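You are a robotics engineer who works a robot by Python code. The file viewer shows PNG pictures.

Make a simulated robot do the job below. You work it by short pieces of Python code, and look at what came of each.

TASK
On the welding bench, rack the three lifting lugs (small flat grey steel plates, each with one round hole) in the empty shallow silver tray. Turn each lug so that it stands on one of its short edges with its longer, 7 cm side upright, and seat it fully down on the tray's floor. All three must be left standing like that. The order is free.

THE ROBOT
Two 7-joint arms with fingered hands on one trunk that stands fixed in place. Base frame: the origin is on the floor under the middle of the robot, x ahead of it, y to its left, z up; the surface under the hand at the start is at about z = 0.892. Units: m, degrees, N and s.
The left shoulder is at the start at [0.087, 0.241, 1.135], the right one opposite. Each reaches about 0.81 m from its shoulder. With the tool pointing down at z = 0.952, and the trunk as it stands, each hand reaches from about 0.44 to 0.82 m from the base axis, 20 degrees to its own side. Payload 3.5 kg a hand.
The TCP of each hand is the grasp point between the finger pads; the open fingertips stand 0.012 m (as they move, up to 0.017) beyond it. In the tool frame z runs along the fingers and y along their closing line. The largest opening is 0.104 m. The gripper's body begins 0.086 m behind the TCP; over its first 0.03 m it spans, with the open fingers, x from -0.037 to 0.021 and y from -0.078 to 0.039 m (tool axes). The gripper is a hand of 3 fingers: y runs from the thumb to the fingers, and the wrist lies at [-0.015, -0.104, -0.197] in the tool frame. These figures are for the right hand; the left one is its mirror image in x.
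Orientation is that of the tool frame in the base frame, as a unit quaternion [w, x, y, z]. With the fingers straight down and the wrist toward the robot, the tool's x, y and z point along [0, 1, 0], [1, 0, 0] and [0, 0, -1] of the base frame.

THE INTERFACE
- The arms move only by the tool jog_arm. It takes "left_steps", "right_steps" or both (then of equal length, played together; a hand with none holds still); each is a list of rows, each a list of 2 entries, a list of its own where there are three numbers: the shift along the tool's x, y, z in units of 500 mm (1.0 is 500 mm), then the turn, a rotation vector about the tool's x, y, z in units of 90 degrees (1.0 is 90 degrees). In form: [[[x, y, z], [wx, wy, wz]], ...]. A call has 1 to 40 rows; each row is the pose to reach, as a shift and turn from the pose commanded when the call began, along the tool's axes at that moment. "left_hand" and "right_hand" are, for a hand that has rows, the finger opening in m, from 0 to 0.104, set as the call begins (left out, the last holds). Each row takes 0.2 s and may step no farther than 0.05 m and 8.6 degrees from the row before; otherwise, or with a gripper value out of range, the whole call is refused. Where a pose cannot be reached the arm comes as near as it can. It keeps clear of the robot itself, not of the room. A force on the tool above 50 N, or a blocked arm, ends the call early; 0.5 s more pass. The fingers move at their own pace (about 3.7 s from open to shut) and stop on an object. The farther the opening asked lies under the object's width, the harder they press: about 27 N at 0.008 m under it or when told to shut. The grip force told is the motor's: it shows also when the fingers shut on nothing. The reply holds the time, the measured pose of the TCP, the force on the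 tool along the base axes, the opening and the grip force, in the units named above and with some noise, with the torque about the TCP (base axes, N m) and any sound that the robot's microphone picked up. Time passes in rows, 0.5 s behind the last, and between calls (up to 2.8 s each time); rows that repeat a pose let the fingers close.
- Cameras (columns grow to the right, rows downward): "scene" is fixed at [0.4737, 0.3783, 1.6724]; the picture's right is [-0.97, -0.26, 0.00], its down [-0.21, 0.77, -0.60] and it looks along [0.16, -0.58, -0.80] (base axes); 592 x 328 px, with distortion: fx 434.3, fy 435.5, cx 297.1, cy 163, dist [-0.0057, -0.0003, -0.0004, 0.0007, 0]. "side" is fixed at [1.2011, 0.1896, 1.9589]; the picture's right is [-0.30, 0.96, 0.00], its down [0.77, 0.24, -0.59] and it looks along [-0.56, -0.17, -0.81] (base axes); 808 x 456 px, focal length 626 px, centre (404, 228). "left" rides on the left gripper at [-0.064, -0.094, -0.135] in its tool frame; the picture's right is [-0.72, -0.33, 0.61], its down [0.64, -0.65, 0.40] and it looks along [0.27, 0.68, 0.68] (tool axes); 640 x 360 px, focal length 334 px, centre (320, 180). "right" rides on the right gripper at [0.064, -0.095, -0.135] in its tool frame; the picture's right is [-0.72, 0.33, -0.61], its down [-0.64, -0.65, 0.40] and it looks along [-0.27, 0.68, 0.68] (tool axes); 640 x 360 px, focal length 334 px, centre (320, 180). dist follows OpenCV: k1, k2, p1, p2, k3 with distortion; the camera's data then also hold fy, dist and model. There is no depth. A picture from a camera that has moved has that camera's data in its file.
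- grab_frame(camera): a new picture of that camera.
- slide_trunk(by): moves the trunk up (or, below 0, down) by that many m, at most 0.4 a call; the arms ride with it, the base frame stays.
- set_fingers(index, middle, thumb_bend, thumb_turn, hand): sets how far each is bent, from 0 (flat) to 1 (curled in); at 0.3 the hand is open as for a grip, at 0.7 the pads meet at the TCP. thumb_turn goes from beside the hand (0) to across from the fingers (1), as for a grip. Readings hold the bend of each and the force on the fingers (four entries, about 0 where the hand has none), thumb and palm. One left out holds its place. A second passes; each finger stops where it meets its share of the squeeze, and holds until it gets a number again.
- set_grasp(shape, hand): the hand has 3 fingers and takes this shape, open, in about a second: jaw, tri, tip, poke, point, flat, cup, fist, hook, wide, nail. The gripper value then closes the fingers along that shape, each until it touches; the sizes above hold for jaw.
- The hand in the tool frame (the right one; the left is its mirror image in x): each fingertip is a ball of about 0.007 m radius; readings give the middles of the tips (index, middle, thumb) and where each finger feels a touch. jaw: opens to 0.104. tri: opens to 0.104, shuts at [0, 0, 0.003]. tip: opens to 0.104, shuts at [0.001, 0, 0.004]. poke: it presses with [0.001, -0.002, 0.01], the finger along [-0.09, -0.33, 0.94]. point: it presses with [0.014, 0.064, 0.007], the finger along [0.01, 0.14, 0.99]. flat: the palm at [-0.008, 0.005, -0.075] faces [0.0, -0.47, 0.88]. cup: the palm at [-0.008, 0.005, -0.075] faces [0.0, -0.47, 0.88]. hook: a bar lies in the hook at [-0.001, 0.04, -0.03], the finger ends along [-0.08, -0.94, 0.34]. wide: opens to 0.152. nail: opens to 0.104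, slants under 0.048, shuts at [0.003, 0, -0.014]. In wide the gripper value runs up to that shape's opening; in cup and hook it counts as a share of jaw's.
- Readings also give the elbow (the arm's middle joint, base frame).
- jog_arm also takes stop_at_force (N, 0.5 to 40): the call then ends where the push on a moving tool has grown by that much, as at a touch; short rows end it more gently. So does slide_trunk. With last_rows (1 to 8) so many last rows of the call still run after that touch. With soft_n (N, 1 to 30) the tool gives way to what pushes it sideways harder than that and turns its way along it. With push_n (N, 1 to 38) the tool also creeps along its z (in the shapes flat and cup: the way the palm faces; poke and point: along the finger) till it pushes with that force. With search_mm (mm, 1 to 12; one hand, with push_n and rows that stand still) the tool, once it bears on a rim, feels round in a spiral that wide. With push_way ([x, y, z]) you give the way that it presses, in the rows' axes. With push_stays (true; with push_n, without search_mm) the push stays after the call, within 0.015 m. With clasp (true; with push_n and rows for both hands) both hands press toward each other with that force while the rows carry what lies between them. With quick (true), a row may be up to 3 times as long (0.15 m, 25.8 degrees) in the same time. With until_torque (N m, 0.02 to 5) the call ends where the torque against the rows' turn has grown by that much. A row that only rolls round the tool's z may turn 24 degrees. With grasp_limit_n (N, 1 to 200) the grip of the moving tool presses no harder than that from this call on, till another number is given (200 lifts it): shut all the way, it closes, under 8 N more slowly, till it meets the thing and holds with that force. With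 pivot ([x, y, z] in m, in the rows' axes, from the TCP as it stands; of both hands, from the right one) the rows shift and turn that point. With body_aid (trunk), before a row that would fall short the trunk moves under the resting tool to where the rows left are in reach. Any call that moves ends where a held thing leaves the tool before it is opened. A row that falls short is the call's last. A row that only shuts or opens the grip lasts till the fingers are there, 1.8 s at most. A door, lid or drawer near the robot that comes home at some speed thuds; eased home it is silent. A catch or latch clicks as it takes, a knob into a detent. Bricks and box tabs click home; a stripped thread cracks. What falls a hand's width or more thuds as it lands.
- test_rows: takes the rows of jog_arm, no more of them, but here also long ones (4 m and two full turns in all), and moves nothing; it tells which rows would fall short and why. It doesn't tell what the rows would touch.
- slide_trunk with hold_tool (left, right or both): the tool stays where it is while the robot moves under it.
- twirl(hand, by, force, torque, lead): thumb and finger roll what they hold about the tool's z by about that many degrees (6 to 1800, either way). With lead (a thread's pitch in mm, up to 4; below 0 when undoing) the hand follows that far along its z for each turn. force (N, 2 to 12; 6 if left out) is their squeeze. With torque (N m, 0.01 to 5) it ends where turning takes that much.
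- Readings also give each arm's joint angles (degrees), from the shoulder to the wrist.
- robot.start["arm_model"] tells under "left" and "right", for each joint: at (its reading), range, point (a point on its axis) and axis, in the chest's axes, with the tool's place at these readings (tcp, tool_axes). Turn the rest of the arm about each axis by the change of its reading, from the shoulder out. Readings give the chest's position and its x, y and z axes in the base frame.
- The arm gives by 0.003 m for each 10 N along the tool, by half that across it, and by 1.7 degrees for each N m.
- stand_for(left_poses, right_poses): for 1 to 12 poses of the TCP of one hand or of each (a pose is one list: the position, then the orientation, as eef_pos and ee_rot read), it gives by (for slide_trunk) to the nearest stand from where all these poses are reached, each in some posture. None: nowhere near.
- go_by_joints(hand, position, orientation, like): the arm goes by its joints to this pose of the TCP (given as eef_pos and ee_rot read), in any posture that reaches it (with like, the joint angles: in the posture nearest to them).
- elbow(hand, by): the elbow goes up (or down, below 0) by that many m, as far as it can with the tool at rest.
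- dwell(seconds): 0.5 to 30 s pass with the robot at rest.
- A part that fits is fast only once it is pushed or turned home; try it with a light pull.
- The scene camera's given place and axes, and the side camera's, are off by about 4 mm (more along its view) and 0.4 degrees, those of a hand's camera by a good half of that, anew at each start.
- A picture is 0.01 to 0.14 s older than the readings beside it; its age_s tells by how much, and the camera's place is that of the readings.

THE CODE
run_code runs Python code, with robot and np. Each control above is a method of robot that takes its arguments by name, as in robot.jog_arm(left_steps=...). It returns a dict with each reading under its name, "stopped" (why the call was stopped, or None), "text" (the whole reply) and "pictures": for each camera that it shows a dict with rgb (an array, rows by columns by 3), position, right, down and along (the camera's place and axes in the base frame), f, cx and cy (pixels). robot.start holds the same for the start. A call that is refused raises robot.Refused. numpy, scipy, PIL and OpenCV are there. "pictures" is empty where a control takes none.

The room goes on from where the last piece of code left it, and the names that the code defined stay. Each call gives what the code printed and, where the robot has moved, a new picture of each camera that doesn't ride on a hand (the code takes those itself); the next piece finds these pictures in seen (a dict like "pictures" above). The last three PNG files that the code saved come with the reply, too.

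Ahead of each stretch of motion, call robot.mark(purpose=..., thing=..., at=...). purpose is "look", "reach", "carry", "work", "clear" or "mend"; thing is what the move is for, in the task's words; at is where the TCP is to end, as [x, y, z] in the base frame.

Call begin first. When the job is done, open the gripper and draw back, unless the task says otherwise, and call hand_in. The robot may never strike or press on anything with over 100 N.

Request:
begin()

```text
The code runs in /workdir/runs/start0.
clock: 0.0
left_eef_pos: [0.5404, 0.1916, 1.1314]
left_ee_rot: [-0.001, 0.707, 0.708, 0.0]
left_ft_force: [0.4, -0.3, -0.8]
left_ft_torque: [0.02, 0.0, 0.01]
left_finger_gap: 0.1035
left_gripper_force: 0.0
left_shape: jaw
left_bend: [0.3, 0.3, 0.3, 0.97]
left_finger forces: [0.0, 0.0, 0.1, 0.1, 0.0, 0.0]
left_fingertips: [[-0.0056, 0.0575, 0.0033], [0.0102, 0.0597, 0.0037], [-0.0002, -0.0586, 0.002]]
left_joint angles: [95.9, 33.2, -43.2, 104.8, 59.0, -115.2, 50.1]
left_elbow: [0.3539, 0.3903, 1.1352]
right_eef_pos: [0.5414, -0.1698, 1.1443]
right_ee_rot: [0.001, 0.708, 0.707, 0.001]
right_ft_force: [-0.9, -0.1, 0.2]
right_ft_torque: [0.0, 0.03, -0.02]
right_finger_gap: 0.1038
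right_gripper_force: 0.1
right_shape: jaw
right_bend: [0.3, 0.3, 0.3, 0.97]
right_finger forces: [0.1, 0.1, 0.1, 0.0, 0.1, 0.1]
right_fingertips: [[0.0057, 0.0582, 0.0029], [-0.0109, 0.0596, 0.0042], [0.0006, -0.059, 0.0018]]
right_joint angles: [99.9, 30.2, -46.4, 102.1, 60.1, -115.2, 52.3]
right_elbow: [0.362, -0.373, 1.1515]
trunk travel left (down, up): [-0.233, 0.521]
chest position: [0.0678, -0.0006, 1.1383]
chest axes: [[0.9823, 0.0, -0.1873], [0.0, 1.0, 0.0], [0.1873, 0.0, 0.9823]]
at 0 s; pictures: scene, side
```

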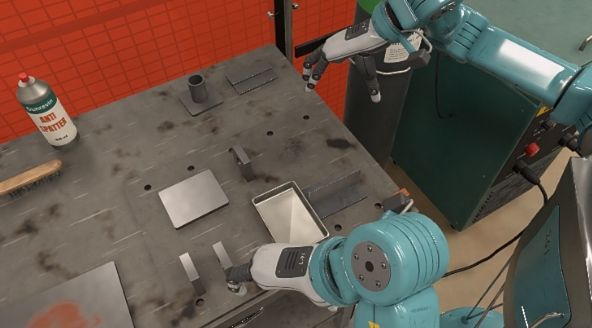

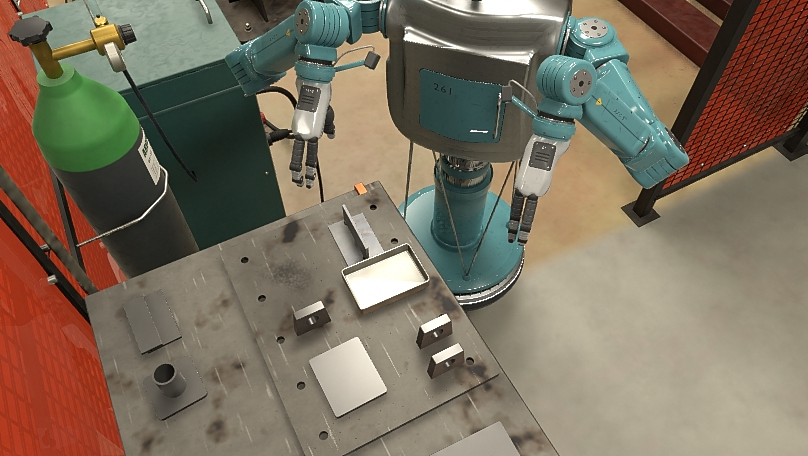

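```python
from PIL import Image
import cv2
print(robot.start.keys())
P=robot.start['pictures']
for k,v in P.items(): print(k,{a:(b if a!='rgb' else b.shape) for a,b in v.items()})
def crop(pic,box,s,name):
    im=Image.fromarray(pic['rgb']).crop(box); im=im.resize((im.width*s,im.height*s),Image.BICUBIC); im.save(name)
crop(P['side'],(270,190,510,430),5,'a.png')
crop(P['scene'],(140,120,380,320),5,'b.png')
print(robot.start['arm_model'])
```

```text
dict_keys(['stopped', 'text', 'clock', 'left_eef_pos', 'left_ee_rot', 'left_ft_force', 'left_ft_torque', 'left_finger_gap', 'left_gripper_force', 'left_shape', 'left_bend', 'left_finger forces', 'left_fingertips', 'left_joint angles', 'left_elbow', 'right_eef_pos', 'right_ee_rot', 'right_ft_force', 'right_ft_torque', 'right_finger_gap', 'right_gripper_force', 'right_shape', 'right_bend', 'right_finger forces', 'right_fingertips', 'right_joint angles', 'right_elbow', 'trunk travel left (down, up)', 'chest position', 'chest axes', 'pictures', 'arm_model'])
scene {'position': array([0.4737, 0.3783, 1.6724]), 'right': array([-0.9653, -0.2611,  0.    ]), 'down': array([-0.2089,  0.7723, -0.5999]), 'along': array([ 0.1566, -0.5791, -0.8001]), 'f': 434.3, 'cx': 297.1, 'cy': 163.0, 'fy': 435.5, 'dist': array([-0.0057, -0.0003, -0.0004,  0.0007,  0.    ]), 'model': 'radial', 'age_s': 0.032, 'rgb': (328, 592, 3)}
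right {'position': array([ 0.4461, -0.1047,  1.2788]), 'right': array([ 0.3268, -0.7194,  0.6129]), 'down': array([-0.6529, -0.6407, -0.4039]), 'along': array([ 0.6834, -0.2682, -0.6791]), 'f': 333.8, 'cx': 320.0, 'cy': 180.0, 'age_s': 0.029, 'rgb': (360, 640, 3)}
left {'position': array([0.4441, 0.1283, 1.2663]), 'right': array([-0.3283, -0.7188, -0.6128]), 'down': array([-0.6513,  0.6422, -0.4043]), 'along': array([ 0.6841,  0.2664, -0.679 ]), 'f': 333.8, 'cx': 320.0, 'cy': 180.0, 'age_s': 0.025, 'rgb': (360, 640, 3)}
side {'position': array([1.2011, 0.1896, 1.9589]), 'right': array([-0.2953,  0.9554,  0.    ]), 'down': array([ 0.7746,  0.2394, -0.5854]), 'along': array([-0.5593, -0.1729, -0.8107]), 'f': 626.4, 'cx': 404.0, 'cy': 228.0, 'age_s': 0.031, 'rgb': (456, 808, 3)}
{'left': {'at': [95.88, 33.18, -43.23, 104.82, 59.03, -115.17, 50.09], 'range': [[-66.0, 170.0], [-23.0, 147.0], [-147.0, 147.0], [2.0, 144.0], [-164.0, 164.0], [-115.0, 115.0], [-172.0, 172.0]], 'point': [[0.02, 0.1735, 0.0], [0.02, 0.2405, 0.0], [0.0953, 0.29, 0.0078], [0.2797, 0.3891, 0.0478], [0.3117, 0.3382, 0.1195], [0.326, 0.2068, 0.255], [0.3667, 0.2068, 0.2181]], 'axis': [[0.0, -1.0, 0.0], [-0.1024, 0.0, 0.9947], [-0.8326, -0.5472, -0.0857], [0.4668, -0.6098, -0.6405], [-0.0753, 0.6942, -0.7158], [-0.5153, -0.6417, -0.568], [-0.7406, -0.0001, 0.6719]], 'slides': [False, False, False, False, False, False, False], 'tcp': [0.4655, 0.1917, 0.0808], 'tool_axes': [[-0.0001, 1.0, 0.0], [0.9823, 0.0001, 0.1871], [0.1871, 0.0, -0.9823]]}, 'right': {'at': [99.94, 30.19, -46.38, 102.06, 60.09, -115.17, 52.34], 'range': [[-66.0, 170.0], [-23.0, 147.0], [-147.0, 147.0], [2.0, 144.0], [-164.0, 164.0], [-115.0, 115.0], [-172.0, 172.0]], 'point': [[0.02, -0.1735, 0.0], [0.02, -0.2405, 0.0], [0.097, -0.286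, 0.0135], [0.2837, -0.3742, 0.0663], [0.314, -0.3207, 0.1369], [0.3247, -0.185, 0.2684], [0.3654, -0.1849, 0.2314]], 'axis': [[0.0, -1.0, 0.0], [0.1726, 0.0, -0.985], [0.8514, -0.5028, 0.1492], [-0.4666, -0.5964, 0.6531], [0.0562, 0.717, 0.6948], [0.5325, -0.6102, 0.5866], [0.7405, 0.0001, -0.672]], 'slides': [False, False, False, False, False, False, False], 'tcp': [0.4641, -0.1699, 0.0942], 'tool_axes': [[-0.0007, 1.0, -0.0006], [0.9824, 0.0008, 0.187], [0.187, -0.0004, -0.9824]]}}
at 0 s; pictures: a.png, b.png
```

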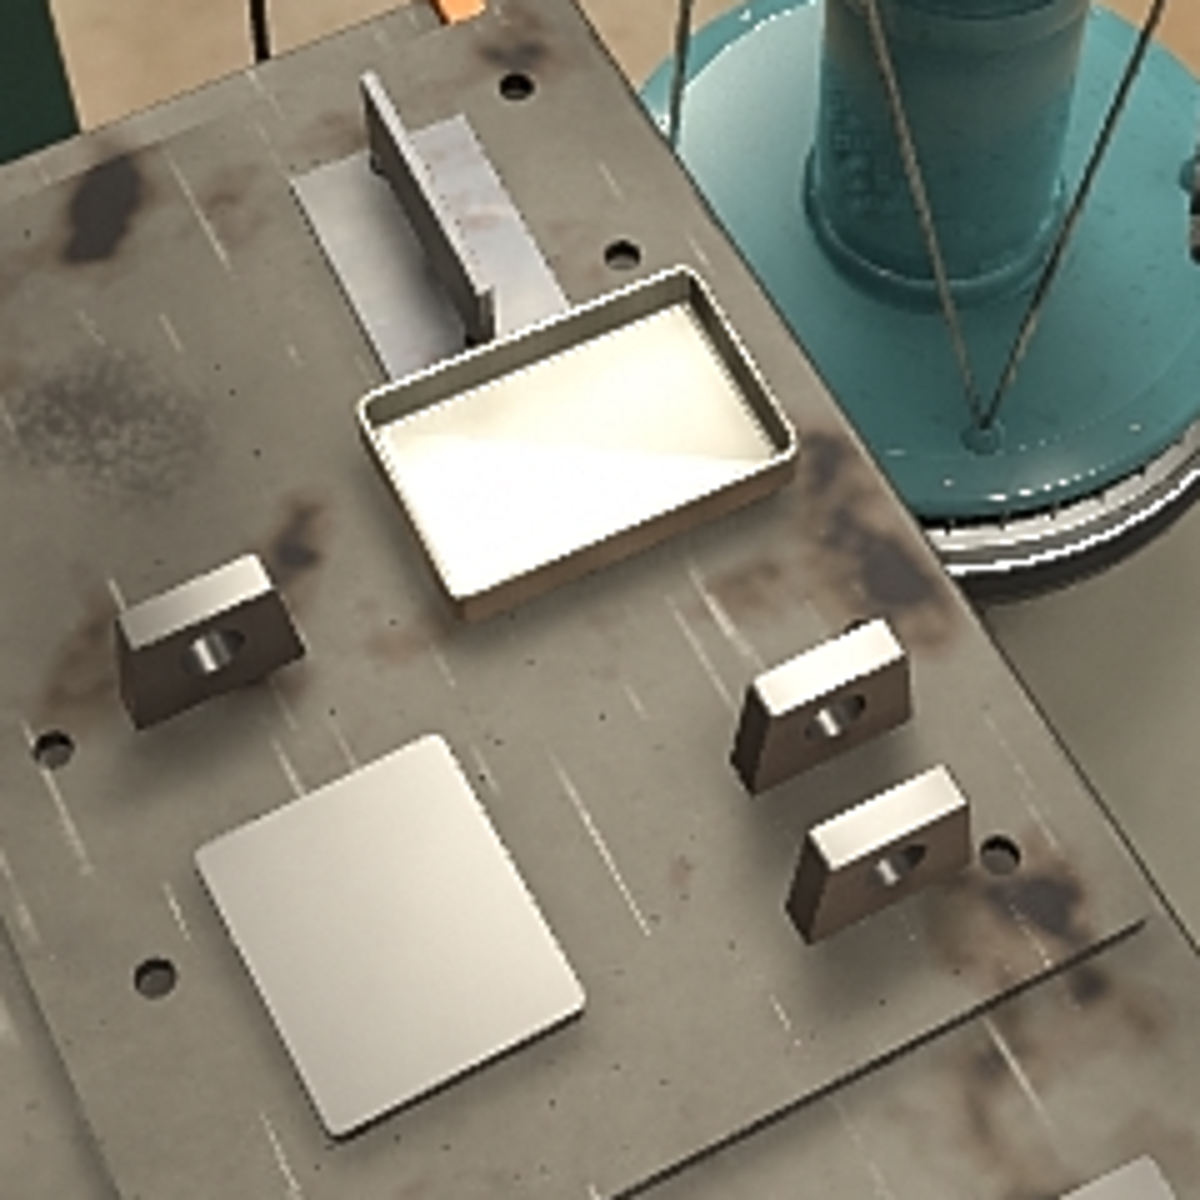

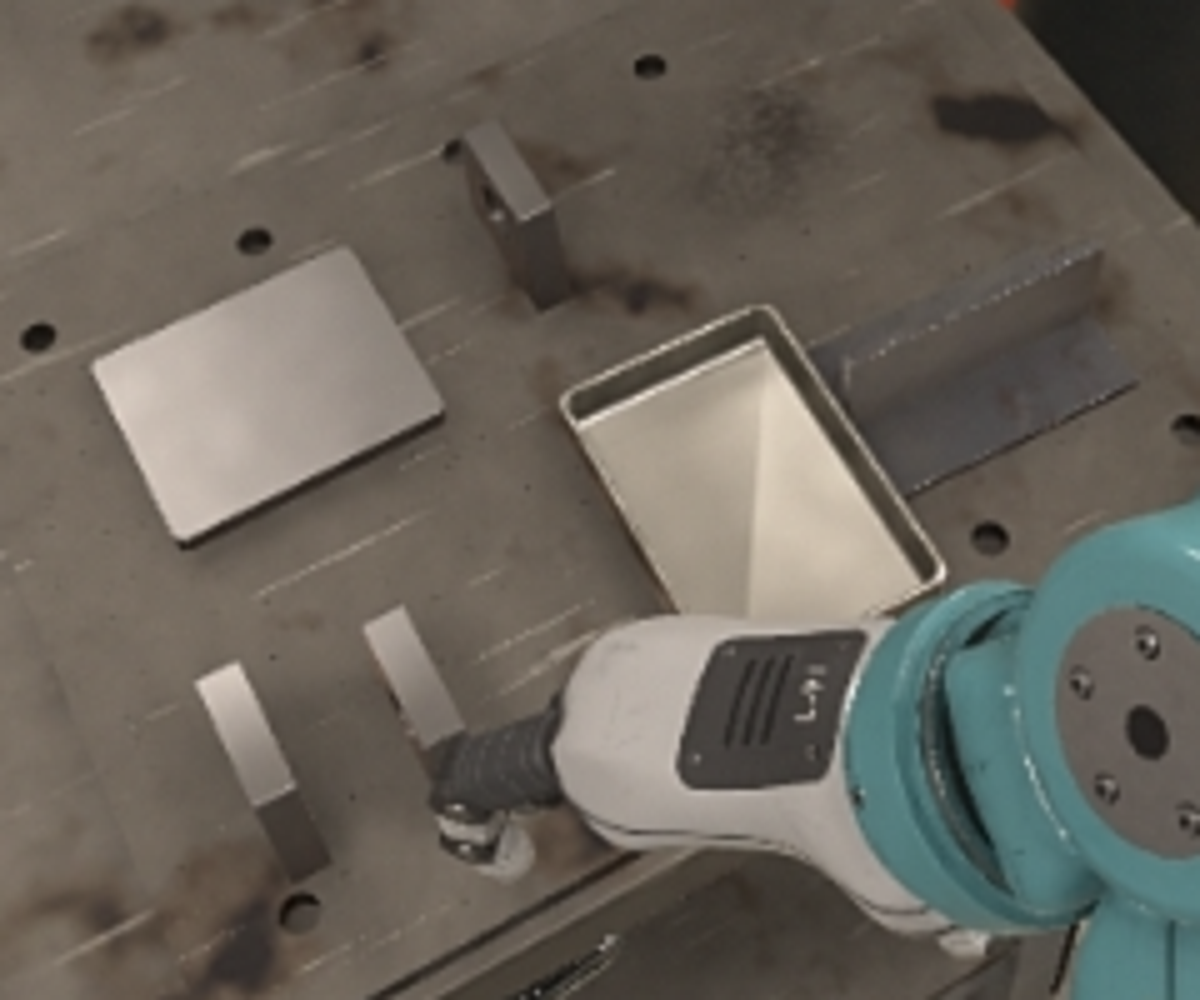

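```python
crop(P['left'],(0,0,640,360),2,'a.png')
crop(P['right'],(0,0,640,360),2,'b.png')
crop(P['side'],(0,0,808,456),2,'c.png')
```

```text
at 0 s; pictures: a.png, b.png, c.png
```

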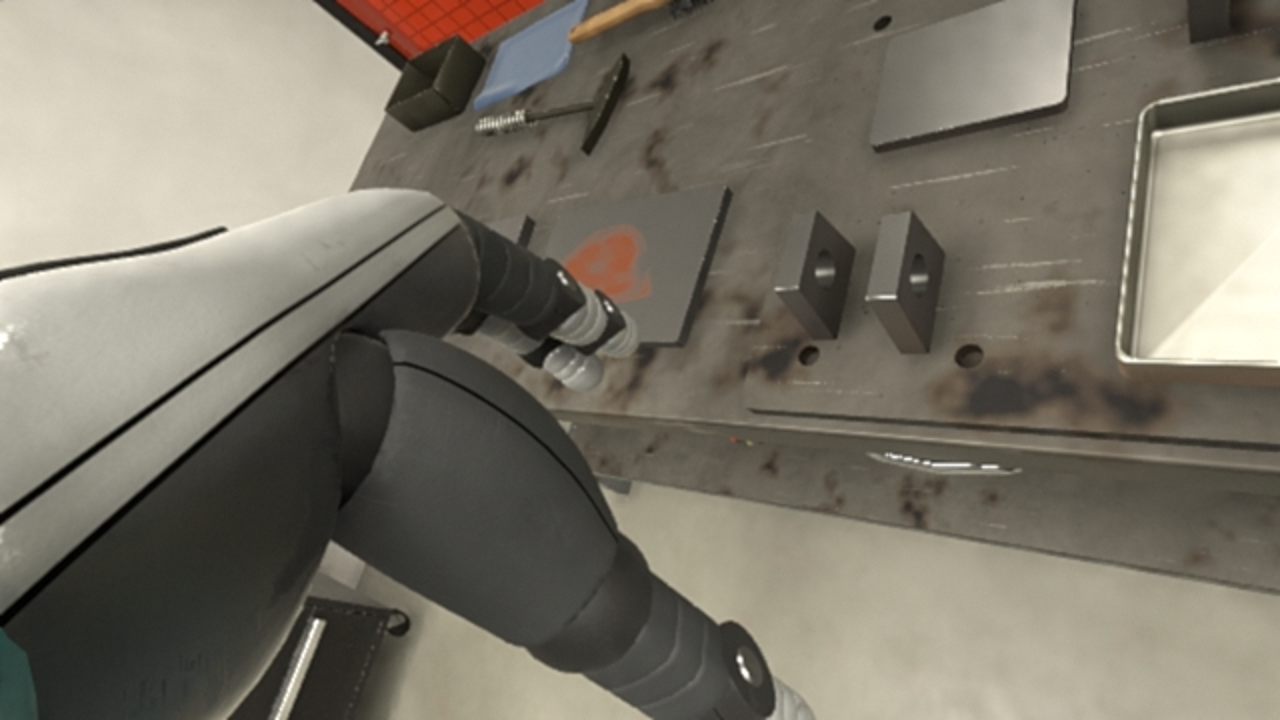

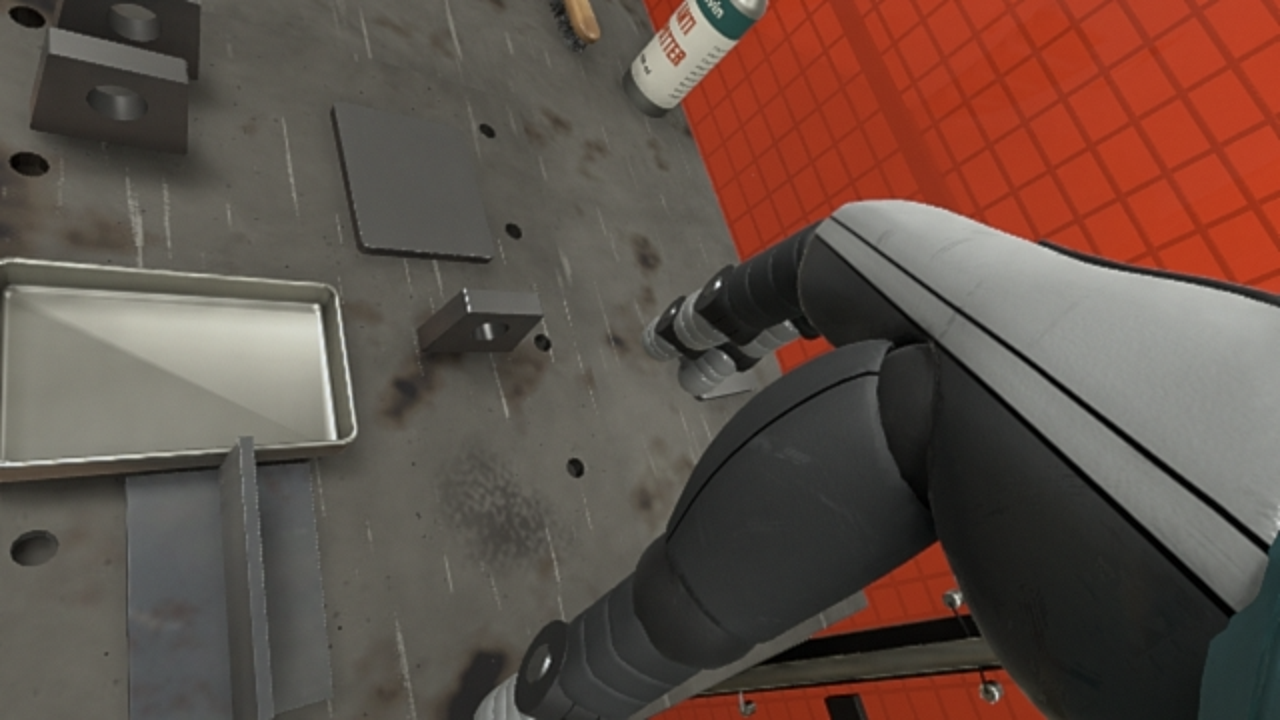

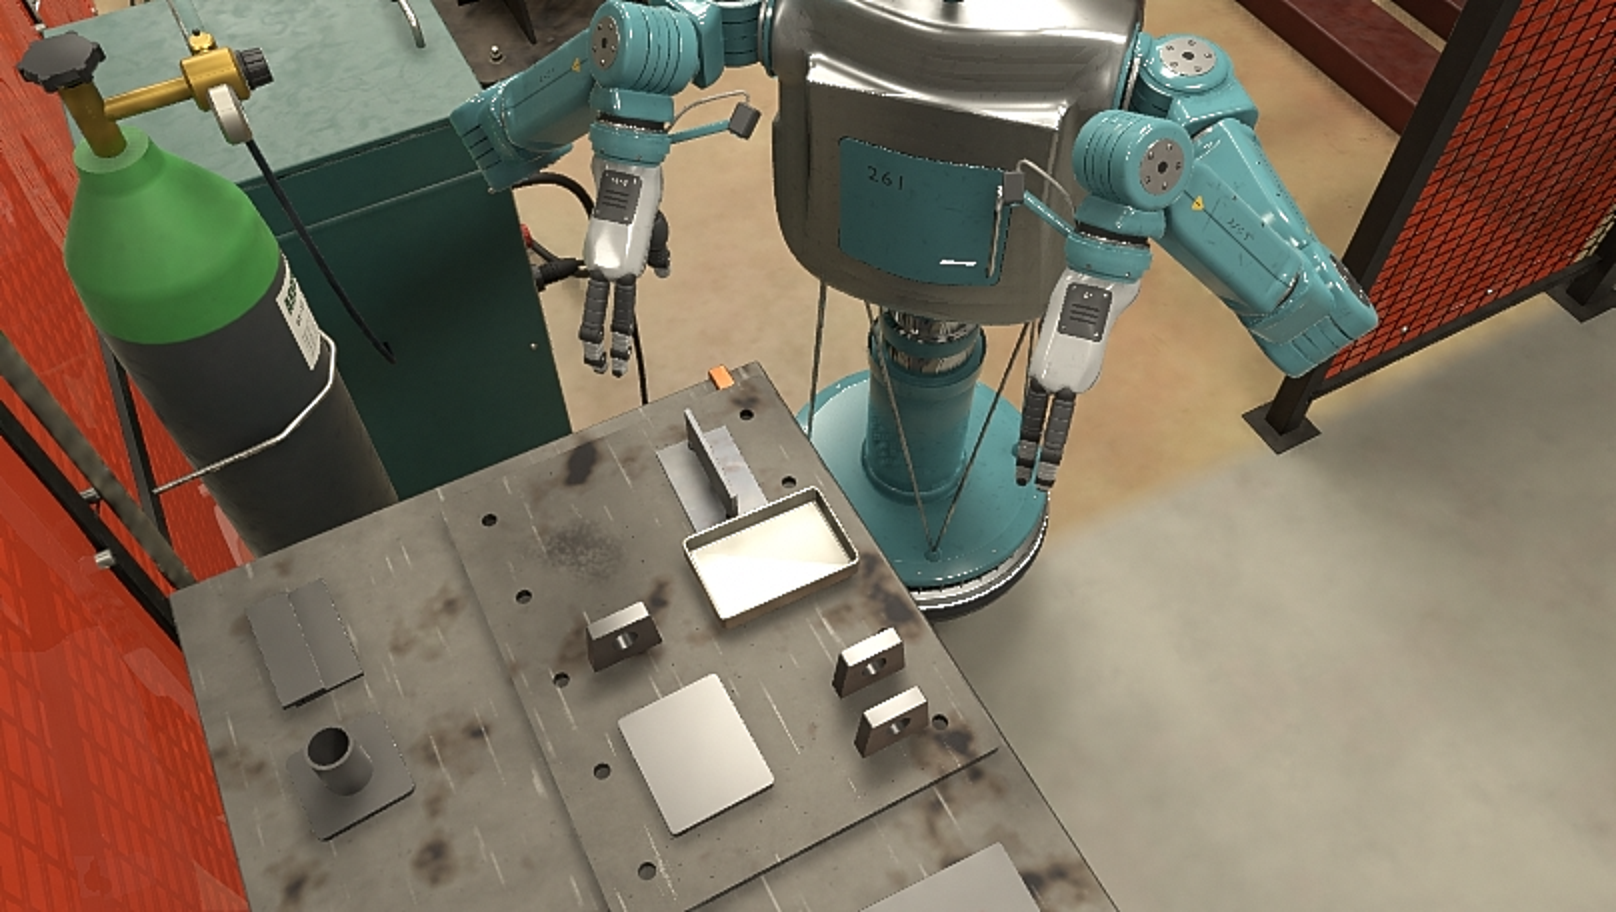

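```python
def ray(pic,u,v):
    x=(u-pic['cx'])/pic['f']; y=(v-pic['cy'])/pic.get('fy',pic['f'])
    if 'dist' in pic:
        x,y=cv2.undistortPoints(np.array([[[x,y]]],float),np.eye(3),np.array(pic['dist']))[0,0]
    d=pic['along']+x*pic['right']+y*pic['down']; return np.array(pic['position']),d/np.linalg.norm(d)
def onz(pic,u,v,z):
    o,d=ray(pic,u,v); return o+d*(z-o[2])/d[2]
def proj(pic,p):
    q=np.array(p)-pic['position']; x=q@pic['right']/(q@pic['along']); y=q@pic['down']/(q@pic['along'])
    if 'dist' in pic:
        k1,k2,p1,p2,k3=pic['dist']; r=x*x+y*y; s=1+k1*r+k2*r*r
        x,y=x*s+2*p1*x*y+p2*(r+2*x*x), y*s+p1*(r+2*y*y)+2*p2*x*y
    return np.array([pic['cx']+pic['f']*x,pic['cy']+pic.get('fy',pic['f'])*y])
def tri(obs):
    A=np.zeros((3,3));b=np.zeros(3)
    for pic,u,v in obs:
        o,d=ray(pic,u,v);M=np.eye(3)-np.outer(d,d);A+=M;b+=M@o
    p=np.linalg.solve(A,b)
    return p,[np.round(proj(pic,p)-[u,v],1) for pic,u,v in obs]
np.set_printoptions(precision=4,suppress=True,linewidth=160)
S=lambda X,Y:(P['side'],270+X/5,190+Y/5)
C=lambda X,Y:(P['scene'],140+X/5,120+Y/5)
L=lambda X,Y:(P['left'],X/2,Y/2)
R_=lambda X,Y:(P['right'],X/2,Y/2)
pts={
'h1':[S(1000,853),C(300,912),L(808,355),R_(27,16)],
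'h2':[S(622,255),C(989,537),R_(34,548)],
'h3':[S(155,977),C(254,240),R_(513,231)],
'h4':[S(53,748),R_(542,342)],
'h5':[L(969,356),R_(29,163)],
'h6':[(P['side'],323.5,435.3),C(38,337),L(882,23),R_(487,131)],
'h7':[(P['side'],262,298.3),C(649,66),R_(575,467)],
'A1':[S(807,831),C(238,661),L(818,211)],
'A2':[S(832,870),C(196,682)],
'A3':[S(968,803),C(254,806),L(776,290)],
'A4':[S(944,765),C(295,787),L(798,288)],
'B1':[S(752,679),C(402,605),L(912,211),R_(186,81)],
'B2':[S(774,716),C(363,625),L(883,215),R_(185,60)],
'B3':[S(905,653),L(866,298),R_(50,28)],
'B4':[S(882,618),L(896,296),R_(48,52)],
'C1':[S(118,617),C(497,120),R_(542,316)],
'C2':[S(134,650),C(463,135),R_(535,292)],
'C3':[S(272,585),C(520,222),R_(465,288)],
'C4':[S(254,553),C(551,206),R_(468,312)],
}
for k,o in pts.items(): print(k,*tri(o))
```

```text
h1 [0.7147 0.1645 0.8939] [array([-0.2, -0.4]), array([-0.6,  0. ]), array([0.5, 0.7]), array([ 0.4, -0.3])]
h2 [ 0.5044 -0.0472  0.8964] [array([-0.3, -0.6]), array([-0.1,  0.7]), array([ 1.4, -0.5])]
h3 [ 0.8496 -0.1098  0.8932] [array([0.4, 0.2]), array([0.5, 0.4]), array([ 1.1, -0.2])]
h4 [ 0.7783 -0.1798  0.8936] [array([0.6, 0.2]), array([0.8, 0.3])]
h5 [0.6436 0.0935 0.8952] [array([0., 0.]), array([ 0.1, -0. ])]
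h6 [ 0.9198 -0.0396  0.8933] [array([ 0.2, -0. ]), array([ 0.4, -0.5]), array([-0.3,  1.7]), array([ 1.1, -0.3])]
h7 [ 0.7092 -0.25    0.8953] [array([0.2, 0.1]), array([0.4, 0.7]), array([ 1.5, -0.4])]
A1 [0.7533 0.1005 0.9519] [array([-0.1, -0.1]), array([-0.1, -0.5]), array([-0.2,  0.9])]
A2 [0.7643 0.1127 0.951 ] [array([-0.1, -0.1]), array([-0. ,  0.1])]
A3 [0.7263 0.1504 0.9519] [array([-0.5, -0.4]), array([-0.6,  0.1]), array([0. , 0.6])]
A4 [0.7152 0.1397 0.9524] [array([-0.1, -0.2]), array([-0.4, -0.4]), array([0.1, 0.8])]
B1 [0.7034 0.066  0.9537] [array([-0.2, -0.4]), array([-0.1, -0. ]), array([-0.7,  0.6]), array([0.6, 0.5])]
B2 [0.7149 0.077  0.953 ] [array([-0.4, -0.4]), array([-0.4,  0. ]), array([0.1, 0.8]), array([ 0.2, -0.2])]
B3 [0.6773 0.1153 0.9524] [array([-0.3, -0.1]), array([0.2, 0.9]), array([ 0.7, -0.6])]
B4 [0.6657 0.104  0.9528] [array([-0.1, -0.3]), array([-0.4,  1.1]), array([1.7, 0.2])]
C1 [ 0.7467 -0.159   0.9515] [array([0.3, 0. ]), array([0.2, 0.5]), array([ 1.2, -0.1])]
C2 [ 0.7577 -0.1467  0.9528] [array([0.9, 0.1]), array([0.1, 0.4]), array([1.8, 0.4])]
C3 [ 0.7191 -0.1097  0.9538] [array([0.4, 0.1]), array([0., 0.]), array([0.6, 0.2])]
C4 [ 0.7085 -0.1209  0.9528] [array([0.5, 0.2]), array([0.5, 0.4]), array([ 1.6, -0.2])]
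at 0 s; pictures: none, as the robot has not moved
```

```python
def cropg(pic,box,s):
    im=Image.fromarray(pic['rgb']).crop(box); return im.resize((im.width*s,im.height*s),Image.BICUBIC)
def gam(im,g=0.65):
    a=np.array(im)/255.; return Image.fromarray((a**g*255).astype(np.uint8))
gam(cropg(P['right'],(0,0,120,90),10)).save('a.png')
gam(cropg(P['side'],(400,300,490,390),12)).save('b.png')
gam(cropg(P['left'],(375,90,485,190),10)).save('c.png')
```

```text
at 0 s; pictures: a.png, b.png, c.png
```

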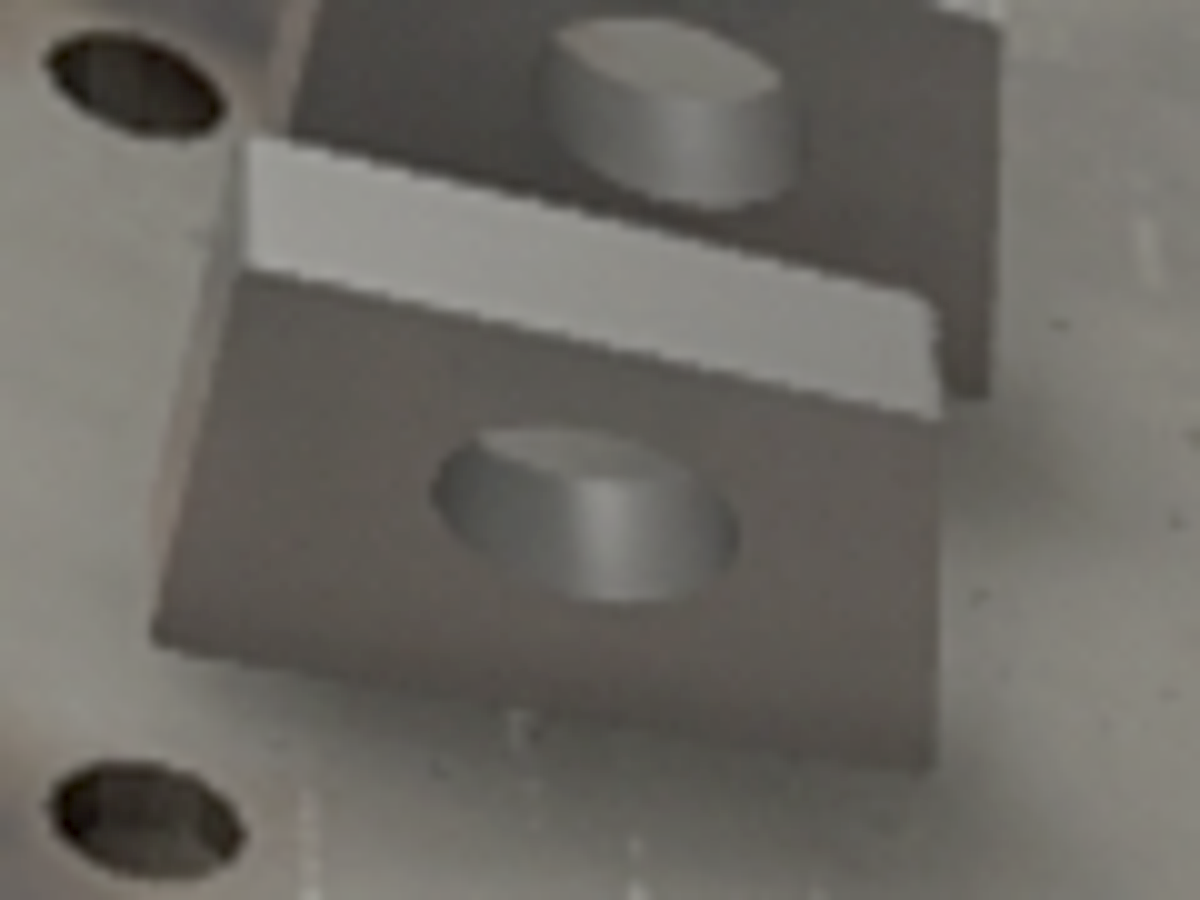

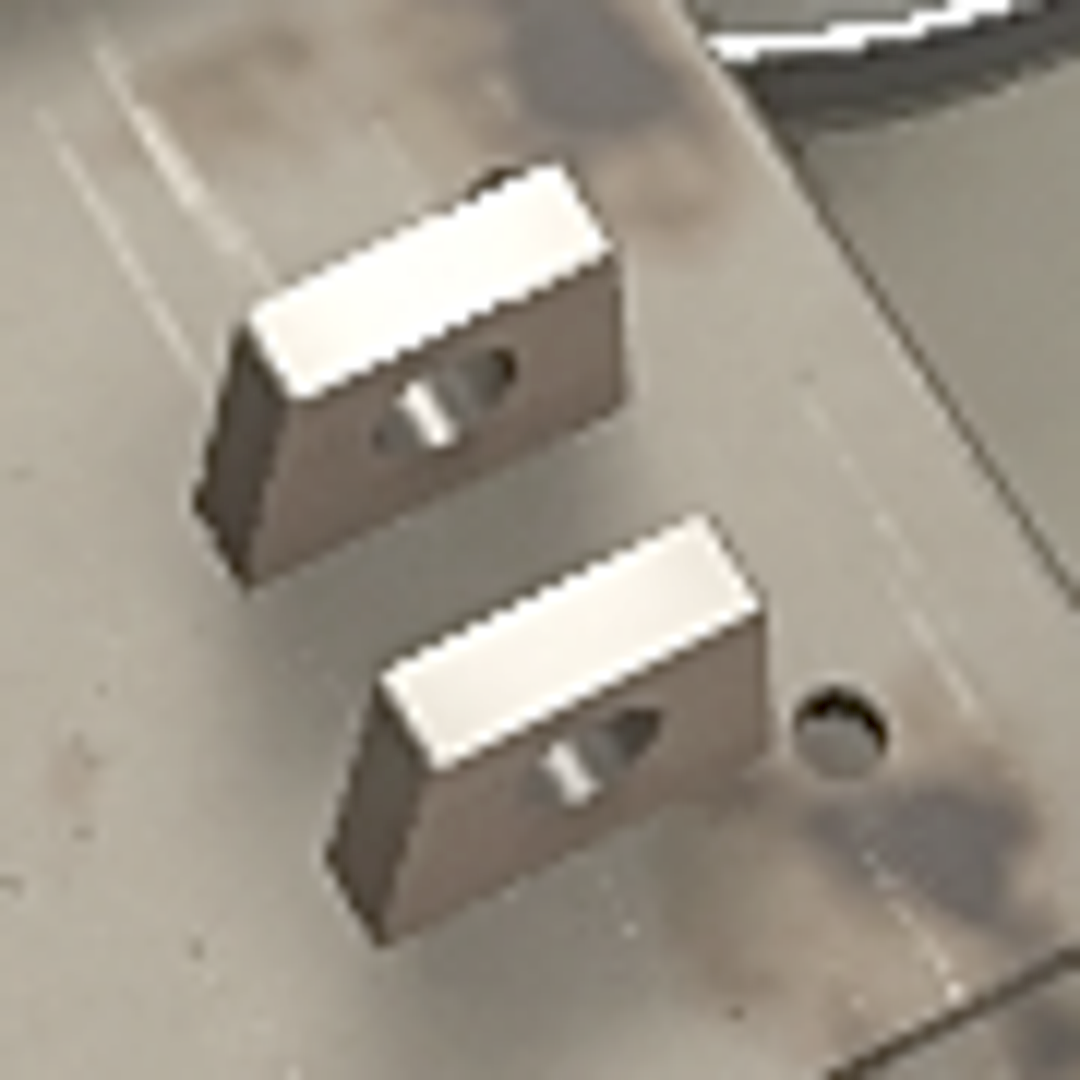

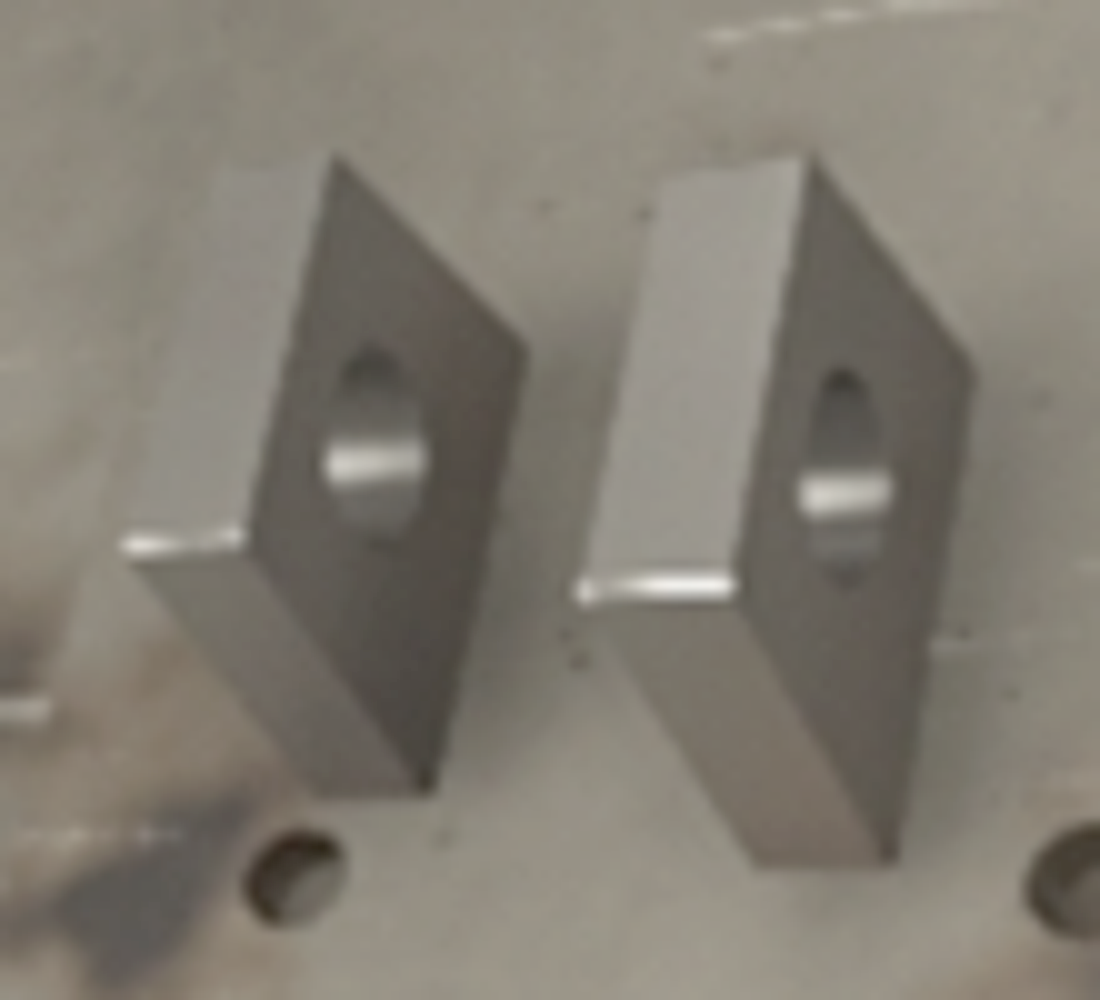

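```python
from scipy.spatial.transform import Rotation as Rot, Slerp
from scipy.optimize import least_squares
S2=lambda X,Y:(P['side'],400+X/12,300+Y/12)
L2=lambda X,Y:(P['left'],375+X/10,90+Y/10)
R2=lambda X,Y:(P['right'],X/10,Y/10)
low={
'A1b':[S2(322,860),L2(528,350),R2(992,400)],
'A2b':[S2(383,950)],
'A3b':[S2(768,765),L2(312,798),C(291,882)],
'A4b':[L2(433,797),C(331,863)],
'B1b':[S2(192,503),L2(976,372),R2(936,771)],
'B2b':[S2(248,592)],
'B3b':[S2(626,405),L2(757,866)],
'B4b':[L2(897,864),R2(150,640)],
'C1b':[R_(510,351)],
'C2b':[S(137,729)],
'C3b':[S(306,655),C(540,311),R_(417,329)],
'C4b':[C(571,296),R_(421,351)],
}
for k,o in low.items():
    print(k,[onz(*x,0.894) for x in o], tri(o) if len(o)>1 else '')
```

```text
A1b [array([0.7589, 0.0959, 0.894 ]), array([0.759 , 0.0954, 0.894 ]), array([0.7577, 0.0956, 0.894 ])] (array([0.7586, 0.0957, 0.8937]), [array([-0.1, -0.1]), array([0.1, 0.4]), array([ 0.5, -0.2])])
A2b [array([0.7698, 0.1084, 0.894 ])] 
A3b [array([0.7244, 0.1561, 0.894 ]), array([0.7236, 0.1559, 0.894 ]), array([0.7211, 0.1548, 0.894 ])] (array([0.723 , 0.1555, 0.8931]), [array([-0.2, -0.6]), array([0.7, 0.4]), array([-1. ,  0.3])])
A4b [array([0.7111, 0.1436, 0.894 ]), array([0.7097, 0.1444, 0.894 ])] (array([0.7099, 0.1441, 0.895 ]), [array([-0. ,  0.5]), array([-0.1, -0.4])])
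B1b [array([0.7087, 0.0606, 0.894 ]), array([0.709 , 0.0602, 0.894 ]), array([0.709 , 0.0608, 0.894 ])] (array([0.7088, 0.0605, 0.8944]), [array([-0.1, -0.1]), array([-0.2,  0.1]), array([0.1, 0.1])])
B2b [array([0.7204, 0.0731, 0.894 ])] 
B3b [array([0.6728, 0.1205, 0.894 ]), array([0.6729, 0.1195, 0.894 ])] (array([0.6728, 0.12  , 0.8941]), [array([-0.3, -0.1]), array([-0.3,  0.3])])
B4b [array([0.6614, 0.1077, 0.894 ]), array([0.6603, 0.1096, 0.894 ])] (array([0.659 , 0.1078, 0.8973]), [array([0.3, 0.3]), array([ 0.4, -0.3])])
C1b [array([ 0.7511, -0.1627,  0.894 ])] 
C2b [array([ 0.7621, -0.1542,  0.894 ])] 
C3b [array([ 0.7147, -0.1051,  0.894 ]), array([ 0.7153, -0.1072,  0.894 ]), array([ 0.715 , -0.1039,  0.894 ])] (array([ 0.7147, -0.1048,  0.8955]), [array([ 0. , -0.4]), array([-0.1,  0.5]), array([0.9, 0.1])])
C4b [array([ 0.7048, -0.1182,  0.894 ]), array([ 0.7035, -0.1151,  0.894 ])] (array([ 0.703 , -0.1156,  0.8967]), [array([0.4, 0.5]), array([ 0.9, -0.4])])
at 0 s; pictures: none, as the robot has not moved
```

```python
allp=dict(pts); allp.update(low)
allp['B1']=[S2(243,318),C(402,605),L2(812,152),R2(944,420)]
allp['B2']=[S2(295,405),C(363,625),L2(665,175),R2(930,297)]
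allp['B3']=[S2(617,247),L2(575,592),R2(245,135)]
allp['B4']=[S2(558,160),L2(738,585),R2(243,268)]
allp['A1']=[S2(378,682),C(238,661),L2(337,150),R2(1003,27)]
allp['A2']=[S2(435,775),C(196,682),L2(220,172)]
allp['A3']=[S2(765,603),C(254,806),L2(120,546)]
allp['A4']=[S2(702,513),C(295,787),L2(247,538)]
cams=['side','scene','left','right']
def adj(pic,d):
    q=dict(pic); r=Rot.from_rotvec(d[3:]); q['position']=pic['position']+d[:3]
    for k in('right','down','along'): q[k]=r.apply(pic[k])
    return q
def lugpt(par,shape,k):
    x,y,yaw=par; Lb,Lt,H,T,z0=shape
    e=np.array([np.cos(yaw),np.sin(yaw),0]); n=np.array([-e[1],e[0],0])
    sa,sn={'1':(1,-1),'2':(1,1),'3':(-1,1),'4':(-1,-1)}[k[0]]
    b=k.endswith('b')
    return np.array([x,y,z0+(0 if b else H)])+e*sa*(Lb if b else Lt)/2+n*sn*T/2
hs=[k for k in allp if k[0]=='h']
def unpack(x): return x[:24].reshape(4,6),dict(zip('ABC',x[24:33].reshape(3,3))),x[33:38],dict(zip(hs,x[38:].reshape(-1,2)))
def res(x):
    d,lg,sh,hh=unpack(x); Q={id(P[c]):adj(P[c],d[i]) for i,c in enumerate(cams)}; r=[]
    for k,o in allp.items():
        p=np.r_[hh[k],sh[4]] if k[0]=='h' else lugpt(lg[k[0]],sh,k[1:])
        for pic,u,v in o: r+=list((proj(Q[id(pic)],p)-[u,v])/0.4)
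    for i in range(4):
        s=1 if i<2 else .55
        r+=list(d[i,:3]/(0.003*s))+list(d[i,3:]/(np.radians(.3)*s))
    r.append((sh[4]-0.892)/0.003)
    return np.array(r)
x0=np.r_[np.zeros(24),.74,.126,-.8,.69,.09,-.8,.733,-.134,-.8,.07,.055,.06,.016,.894,np.array([tri(allp[h])[0][:2] for h in hs]).ravel()]
sol=least_squares(res,x0,loss='soft_l1'); d,lg,sh,hh=unpack(sol.x)
print(d,{k:(v[:2],np.degrees(v[2])) for k,v in lg.items()},sh,np.std(sol.fun))
Q={c:adj(P[c],d[i]) for i,c in enumerate(cams)}
fx=lambda o:[(Q[[c for c in cams if P[c] is p][0]],u,v) for p,u,v in o]
# hole on B's -n face
def onplane(pic,u,v,p0,n):
    o,dd=ray(pic,u,v); return o+dd*((p0-o)@n)/(dd@n)
x,y,yaw=lg['B']; e=np.array([np.cos(yaw),np.sin(yaw),0]); n=np.array([-e[1],e[0],0]); p0=np.array([x,y,sh[4]])
for o in fx([R2(430,490),R2(740,540),R2(560,424),R2(620,604),L2(842,368),L2(845,588)]):
    p=onplane(*o,p0-n*sh[3]/2,n)-p0; print('hole',p@e,p[2])
T={'rim+e-n':[S(361,405),C(767,306),R_(354,441)],'rim+e+n':[S(456,602),C(561,398),L(1143,104),R_(334,285)],
'rim-e-n':[S(688,267),C(945,577)],'rim-e+n':[S(796,448),L(1119,360)],
'fl+e-n':[S(378,432),C(763,343)],'fl+e+n':[C(580,425),L(1154,133),R_(320,307)],'fl-e+n':[L(1138,358),R_(8,290)],
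'Ttop1':[S(486,290),C(846,361),R_(246,437)],'Ttop2':[S(367,72),C(1100,246)]}
for k,o in T.items(): print(k,*tri(fx(o)))
```

```text
[[ 0.0003 -0.0003 -0.0016  0.0014  0.0006  0.0017]
 [ 0.0012 -0.      0.0013  0.0043 -0.0023 -0.007 ]
 [ 0.0008  0.0012 -0.0017 -0.0006  0.0005  0.002 ]
 [-0.0017 -0.001   0.001   0.0001 -0.0029  0.0005]] {'A': (array([0.7409, 0.1266]), np.float64(-45.23300630769045)), 'B': (array([0.6911, 0.0913]), np.float64(-44.77309097328822)), 'C': (array([ 0.7338, -0.1342]), np.float64(-44.81030409371251))} [0.0679 0.0546 0.0582 0.0164 0.8934] 0.7745224999483411
hole -0.0130695690997734 0.03202678608197118
hole 0.012719183497331197 0.033720412095765595
hole -0.0033476628450141515 0.0457795168453059
hole 0.0034105663046888643 0.019724309092568726
hole 0.010486039194127285 0.039802932622589826
hole -0.011851907730730648 0.028506822909665885
rim+e-n [ 0.6166 -0.1187  0.9145] [array([-0.6, -0.3]), array([-0.1,  0.2]), array([-0.7, -0.3])]
rim+e+n [ 0.6872 -0.0531  0.9161] [array([-0.1, -0.7]), array([-0.5, -0.1]), array([-0.8,  1.3]), array([0.5, 0.5])]
rim-e-n [ 0.5167 -0.0142  0.9151] [array([0.1, 0.1]), array([ 0.1, -0.1])]
rim-e+n [0.5852 0.051  0.9147] [array([0.2, 0.1]), array([ 0.6, -0.4])]
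fl+e-n [ 0.6165 -0.112   0.8967] [array([-0.1, -0.1]), array([-0.,  0.])]
fl+e+n [ 0.6803 -0.0532  0.8982] [array([-0.4, -0.3]), array([0.8, 0.2]), array([-0.5, -0.1])]
fl-e+n [0.5838 0.0432 0.9037] [array([1.2, 1. ]), array([ 1.3, -1.1])]
Ttop1 [ 0.5724 -0.0799  0.9481] [array([-0.2,  0.1]), array([ 0.3, -0. ]), array([-0.2, -0.6])]
Ttop2 [ 0.485  -0.1613  0.9477] [array([0.1, 0.1]), array([ 0.1, -0.1])]
at 0 s; pictures: none, as the robot has not moved
```

```python
AM=robot.start['arm_model']; st=robot.start
def fk(hand,q,st):
    m=AM[hand]; R=np.eye(3); t=np.zeros(3); pts=[]
    for i in range(7):
        a=np.array(m['axis'][i]);a=a/np.linalg.norm(a); p=np.array(m['point'][i]); pts.append(R@p+t)
        Ri=Rot.from_rotvec(a*np.radians(q[i]-m['at'][i])).as_matrix()
        t=R@(p-Ri@p)+t; R=R@Ri
    Cx=np.array(st['chest axes']).T; c=np.array(st['chest position'])
    return Cx@(R@np.array(m['tcp'])+t)+c, Cx@R@np.array(m['tool_axes']).T, [Cx@p+c for p in pts]
print(fk('left',st['left_joint angles'],st))
def ik(hand,p,R,q0,st,w=1e-5):
    rg=np.array(AM[hand]['range']); q0=np.clip(q0,rg[:,0]+.01,rg[:,1]-.01)
    def f(q):
        a,B,_=fk(hand,q,st); return np.r_[a-p,0.2*Rot.from_matrix(B@R.T).as_rotvec(),w*(q-q0)]
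    s=least_squares(f,q0,bounds=(rg[:,0],rg[:,1])); return s.x,np.linalg.norm(s.fun[:6])
Z=np.array([0,0,1.])
def ori(ydeg,tilt):
    # closing line y horizontal at heading ydeg; tilt>0: fingers point toward e (y turned -90)
    y=np.array([np.cos(np.radians(ydeg)),np.sin(np.radians(ydeg)),0]); e=np.array([y[1],-y[0],0])
    z=np.sin(np.radians(tilt))*e-np.cos(np.radians(tilt))*Z
    return np.c_[np.cross(y,z),y,z]
def quat(R): x=Rot.from_matrix(R).as_quat(); return [x[3],x[0],x[1],x[2]]
def mat(q): return Rot.from_quat([q[1],q[2],q[3],q[0]]).as_matrix()
E=np.array([.7071,-.7071,0]);N=np.array([.7071,.7071,0]); TC=np.array([.6014,-.0338,.896])
q0=np.array(st['left_joint angles'])
for th in (35,45,55):
    for k in 'ABC':
        p=np.r_[lg[k][:2],.94]-E*.016; R=ori(45,th)
        q,er=ik('left',p,R,q0,st); print(th,k,q.round(),round(er,4),robot.stand_for(left_poses=[list(p)+quat(R)]).get('by'))
    for s in (-.05,0,.05):
        p=TC+E*s-N*.017+Z*.048; R=ori(-45,th-96.6)
        q,er=ik('left',p,R,q0,st); print(th,s,q.round(),round(er,4),robot.stand_for(left_poses=[list(p)+quat(R)]).get('by'))
print(robot.stand_for(left_poses=[list(p)+quat(R)]))
```

```text
(array([0.5403, 0.1915, 1.1308]), array([[-0.0015,  1.    ,  0.0003],
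       [ 1.    ,  0.0015, -0.0002],
       [-0.0002,  0.0003, -1.    ]]), [array([0.0874, 0.1729, 1.1346]), array([0.0874, 0.2399, 1.1346]), array([0.1629, 0.2894, 1.1281]), array([0.3514, 0.3886, 1.133 ]), array([0.3963, 0.3378, 1.1975]), array([0.4358, 0.2065, 1.328 ]), array([0.4689, 0.2065, 1.2841])])
35 A [ 72.  18. -49.  77.  18. -77.  97.] 0.0 -0.1
35 B [ 68.  18. -51.  91.  15. -87. 103.] 0.0 0.0
35 C [ 95. -23. -90.  27.  40. -62. 120.] 0.0084 -0.2
35 -0.05 [  95.    2. -100.  102.   17. -101.   32.] 0.0 0.0
35 0 [ 94.  -5. -99.  87.  17. -93.  29.] 0.0 0.0
35 0.05 [ 93. -13. -98.  69.  17. -85.  25.] 0.0 -0.1
45 A [ 64.  20. -43.  83.  13. -70. 100.] 0.0 -0.1
45 B [ 61.  20. -46.  96.   9. -79. 107.] 0.0 0.0
45 C [ 83. -19. -66.  39.   8. -64. 123.] 0.0 -0.2
45 -0.05 [ 93.   5. -93. 103.  21. -97.  31.] 0.0 0.0
45 0 [ 93.  -1. -92.  88.  22. -90.  28.] 0.0 0.0
45 0.05 [ 93. -10. -91.  71.  22. -82.  24.] 0.0 -0.1
55 A [ 56.  19. -35.  87.   7. -61. 102.] 0.0 0.0
55 B [ 52.  19. -40. 100.   2. -69. 109.] 0.0 0.0
55 C [ 76. -14. -64.  50.  -3. -62. 132.] 0.0 -0.1
55 -0.05 [ 90.   9. -85. 103.  27. -93.  30.] 0.0 0.0
55 0 [ 91.   1. -85.  89.  27. -87.  26.] 0.0 0.0
55 0.05 [ 92.  -7. -85.  71.  28. -79.  22.] 0.0 -0.1
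{'stopped': None, 'text': 'by: -0.1', 'by': -0.1, 'pictures': {}}
at 0 s; pictures: scene, side
```

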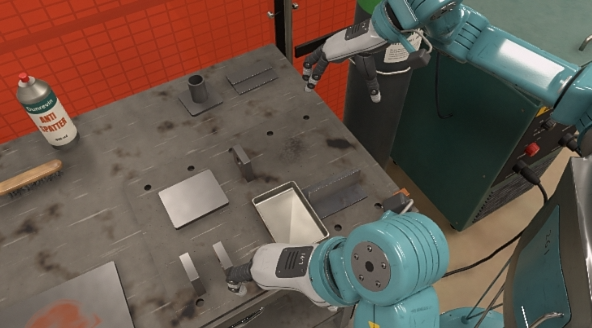

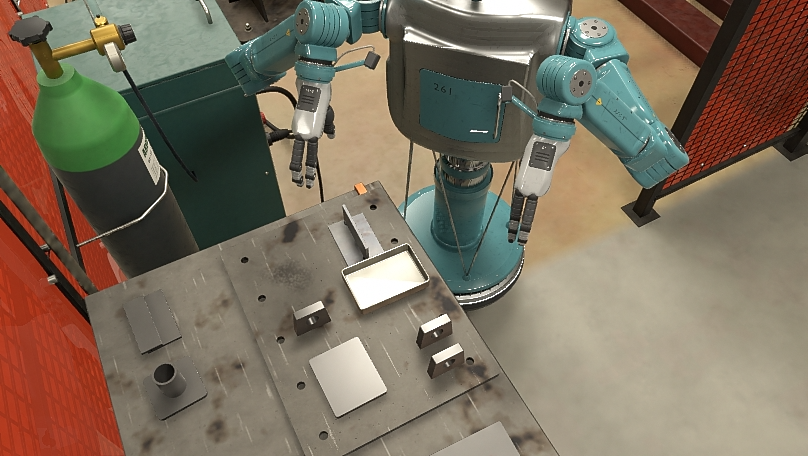

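```python
from PIL import ImageDraw
def overlay(pic,box,s,lines,name,g=0.7):
    im=gam(cropg(pic,box,s),g); dr=ImageDraw.Draw(im)
    for pl,col in lines:
        uv=[tuple((proj(pic,p)-box[:2])*s) for p in pl]
        if len(uv)==1: dr.ellipse([uv[0][0]-3,uv[0][1]-3,uv[0][0]+3,uv[0][1]+3],fill=col)
        else: dr.line(uv,fill=col,width=1)
    im.save(name); return im
def toolgrid(p,R,x=0):
    ls=[]
    for y in np.arange(-.08,.081,.02): ls.append(([p+R@[x,y,-.12],p+R@[x,y,0]],'yellow' if abs(y)<1e-6 else 'lime'))
    for z in np.arange(-.12,.001,.02): ls.append(([p+R@[x,-.08,z],p+R@[x,.08,z]],'lime'))
    return ls
p=np.array(st['right_eef_pos']);R=mat(st['right_ee_rot'])
overlay(Q['scene'],(290,0,430,115),9,toolgrid(p,R)+[([p+R@t],'red') for t in st['right_fingertips']],'a.png')
q0=np.array(st['right_joint angles'])
for th in (42,48,54):
    p=np.r_[lg['C'][:2],.94]-E*.016; R=ori(45,th)
    q,er=ik('right',p,R,q0,st); print(th,q.round(),round(er,4),robot.stand_for(right_poses=[list(p)+quat(R)]).get('by'),'cam',p+R@[.064,-.095,-.135],fk('right',q,st)[2][3:])
    p=TC+E*.05-N*.017+Z*.048; R=ori(-45,th-96.6)
    q,er=ik('right',p,R,q,st); print(th,q.round(),round(er,4),robot.stand_for(right_poses=[list(p)+quat(R)]).get('by'),fk('right',q,st)[2][3:])
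```

```text
42 [ 89.  20. -78.  75.  33. -62.   4.] 0.0 -0.1 cam [ 0.5578 -0.0926  0.9975] [array([ 0.3754, -0.3182,  1.0805]), array([ 0.4511, -0.2631,  1.0814]), array([ 0.5633, -0.1114,  1.0966]), array([ 0.6075, -0.1087,  1.0639])]
42 [ 37.   3. -25. 112. -11. -77.  90.] 0.0 0.0 [array([ 0.2429, -0.2434,  0.8745]), array([ 0.3171, -0.204 ,  0.9159]), array([ 0.4311, -0.1272,  1.046 ]), array([ 0.4798, -0.1252,  1.0205])]
48 [ 90.  20. -82.  78.  27. -63.   8.] 0.0 -0.1 cam [ 0.5541 -0.0889  0.9828] [array([ 0.3758, -0.3176,  1.0818]), array([ 0.4484, -0.2585,  1.0786]), array([ 0.5522, -0.1003,  1.0831]), array([ 0.5987, -0.0999,  1.0537])]
48 [ 44.   9. -32. 110.  -6. -85.  95.] 0.0 0.0 [array([ 0.2731, -0.271 ,  0.897 ]), array([ 0.3414, -0.2216,  0.9378]), array([ 0.4393, -0.119 ,  1.0631]), array([ 0.486 , -0.119 ,  1.0341])]
54 [ 90.  20. -87.  79.  21. -64.  11.] 0.0 -0.1 cam [ 0.5515 -0.0863  0.9676] [array([ 0.3766, -0.3154,  1.0828]), array([ 0.4461, -0.2532,  1.0749]), array([ 0.5422, -0.0903,  1.0681]), array([ 0.5907, -0.0919,  1.0422])]
54 [ 51.  11. -37. 108.  -2. -92.  97.] 0.0 0.0 [array([ 0.2974, -0.2835,  0.9203]), array([ 0.3617, -0.228 ,  0.9597]), array([ 0.4487, -0.1096,  1.079 ]), array([ 0.4932, -0.1119,  1.0466])]
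at 0 s; pictures: scene, side, a.png
```

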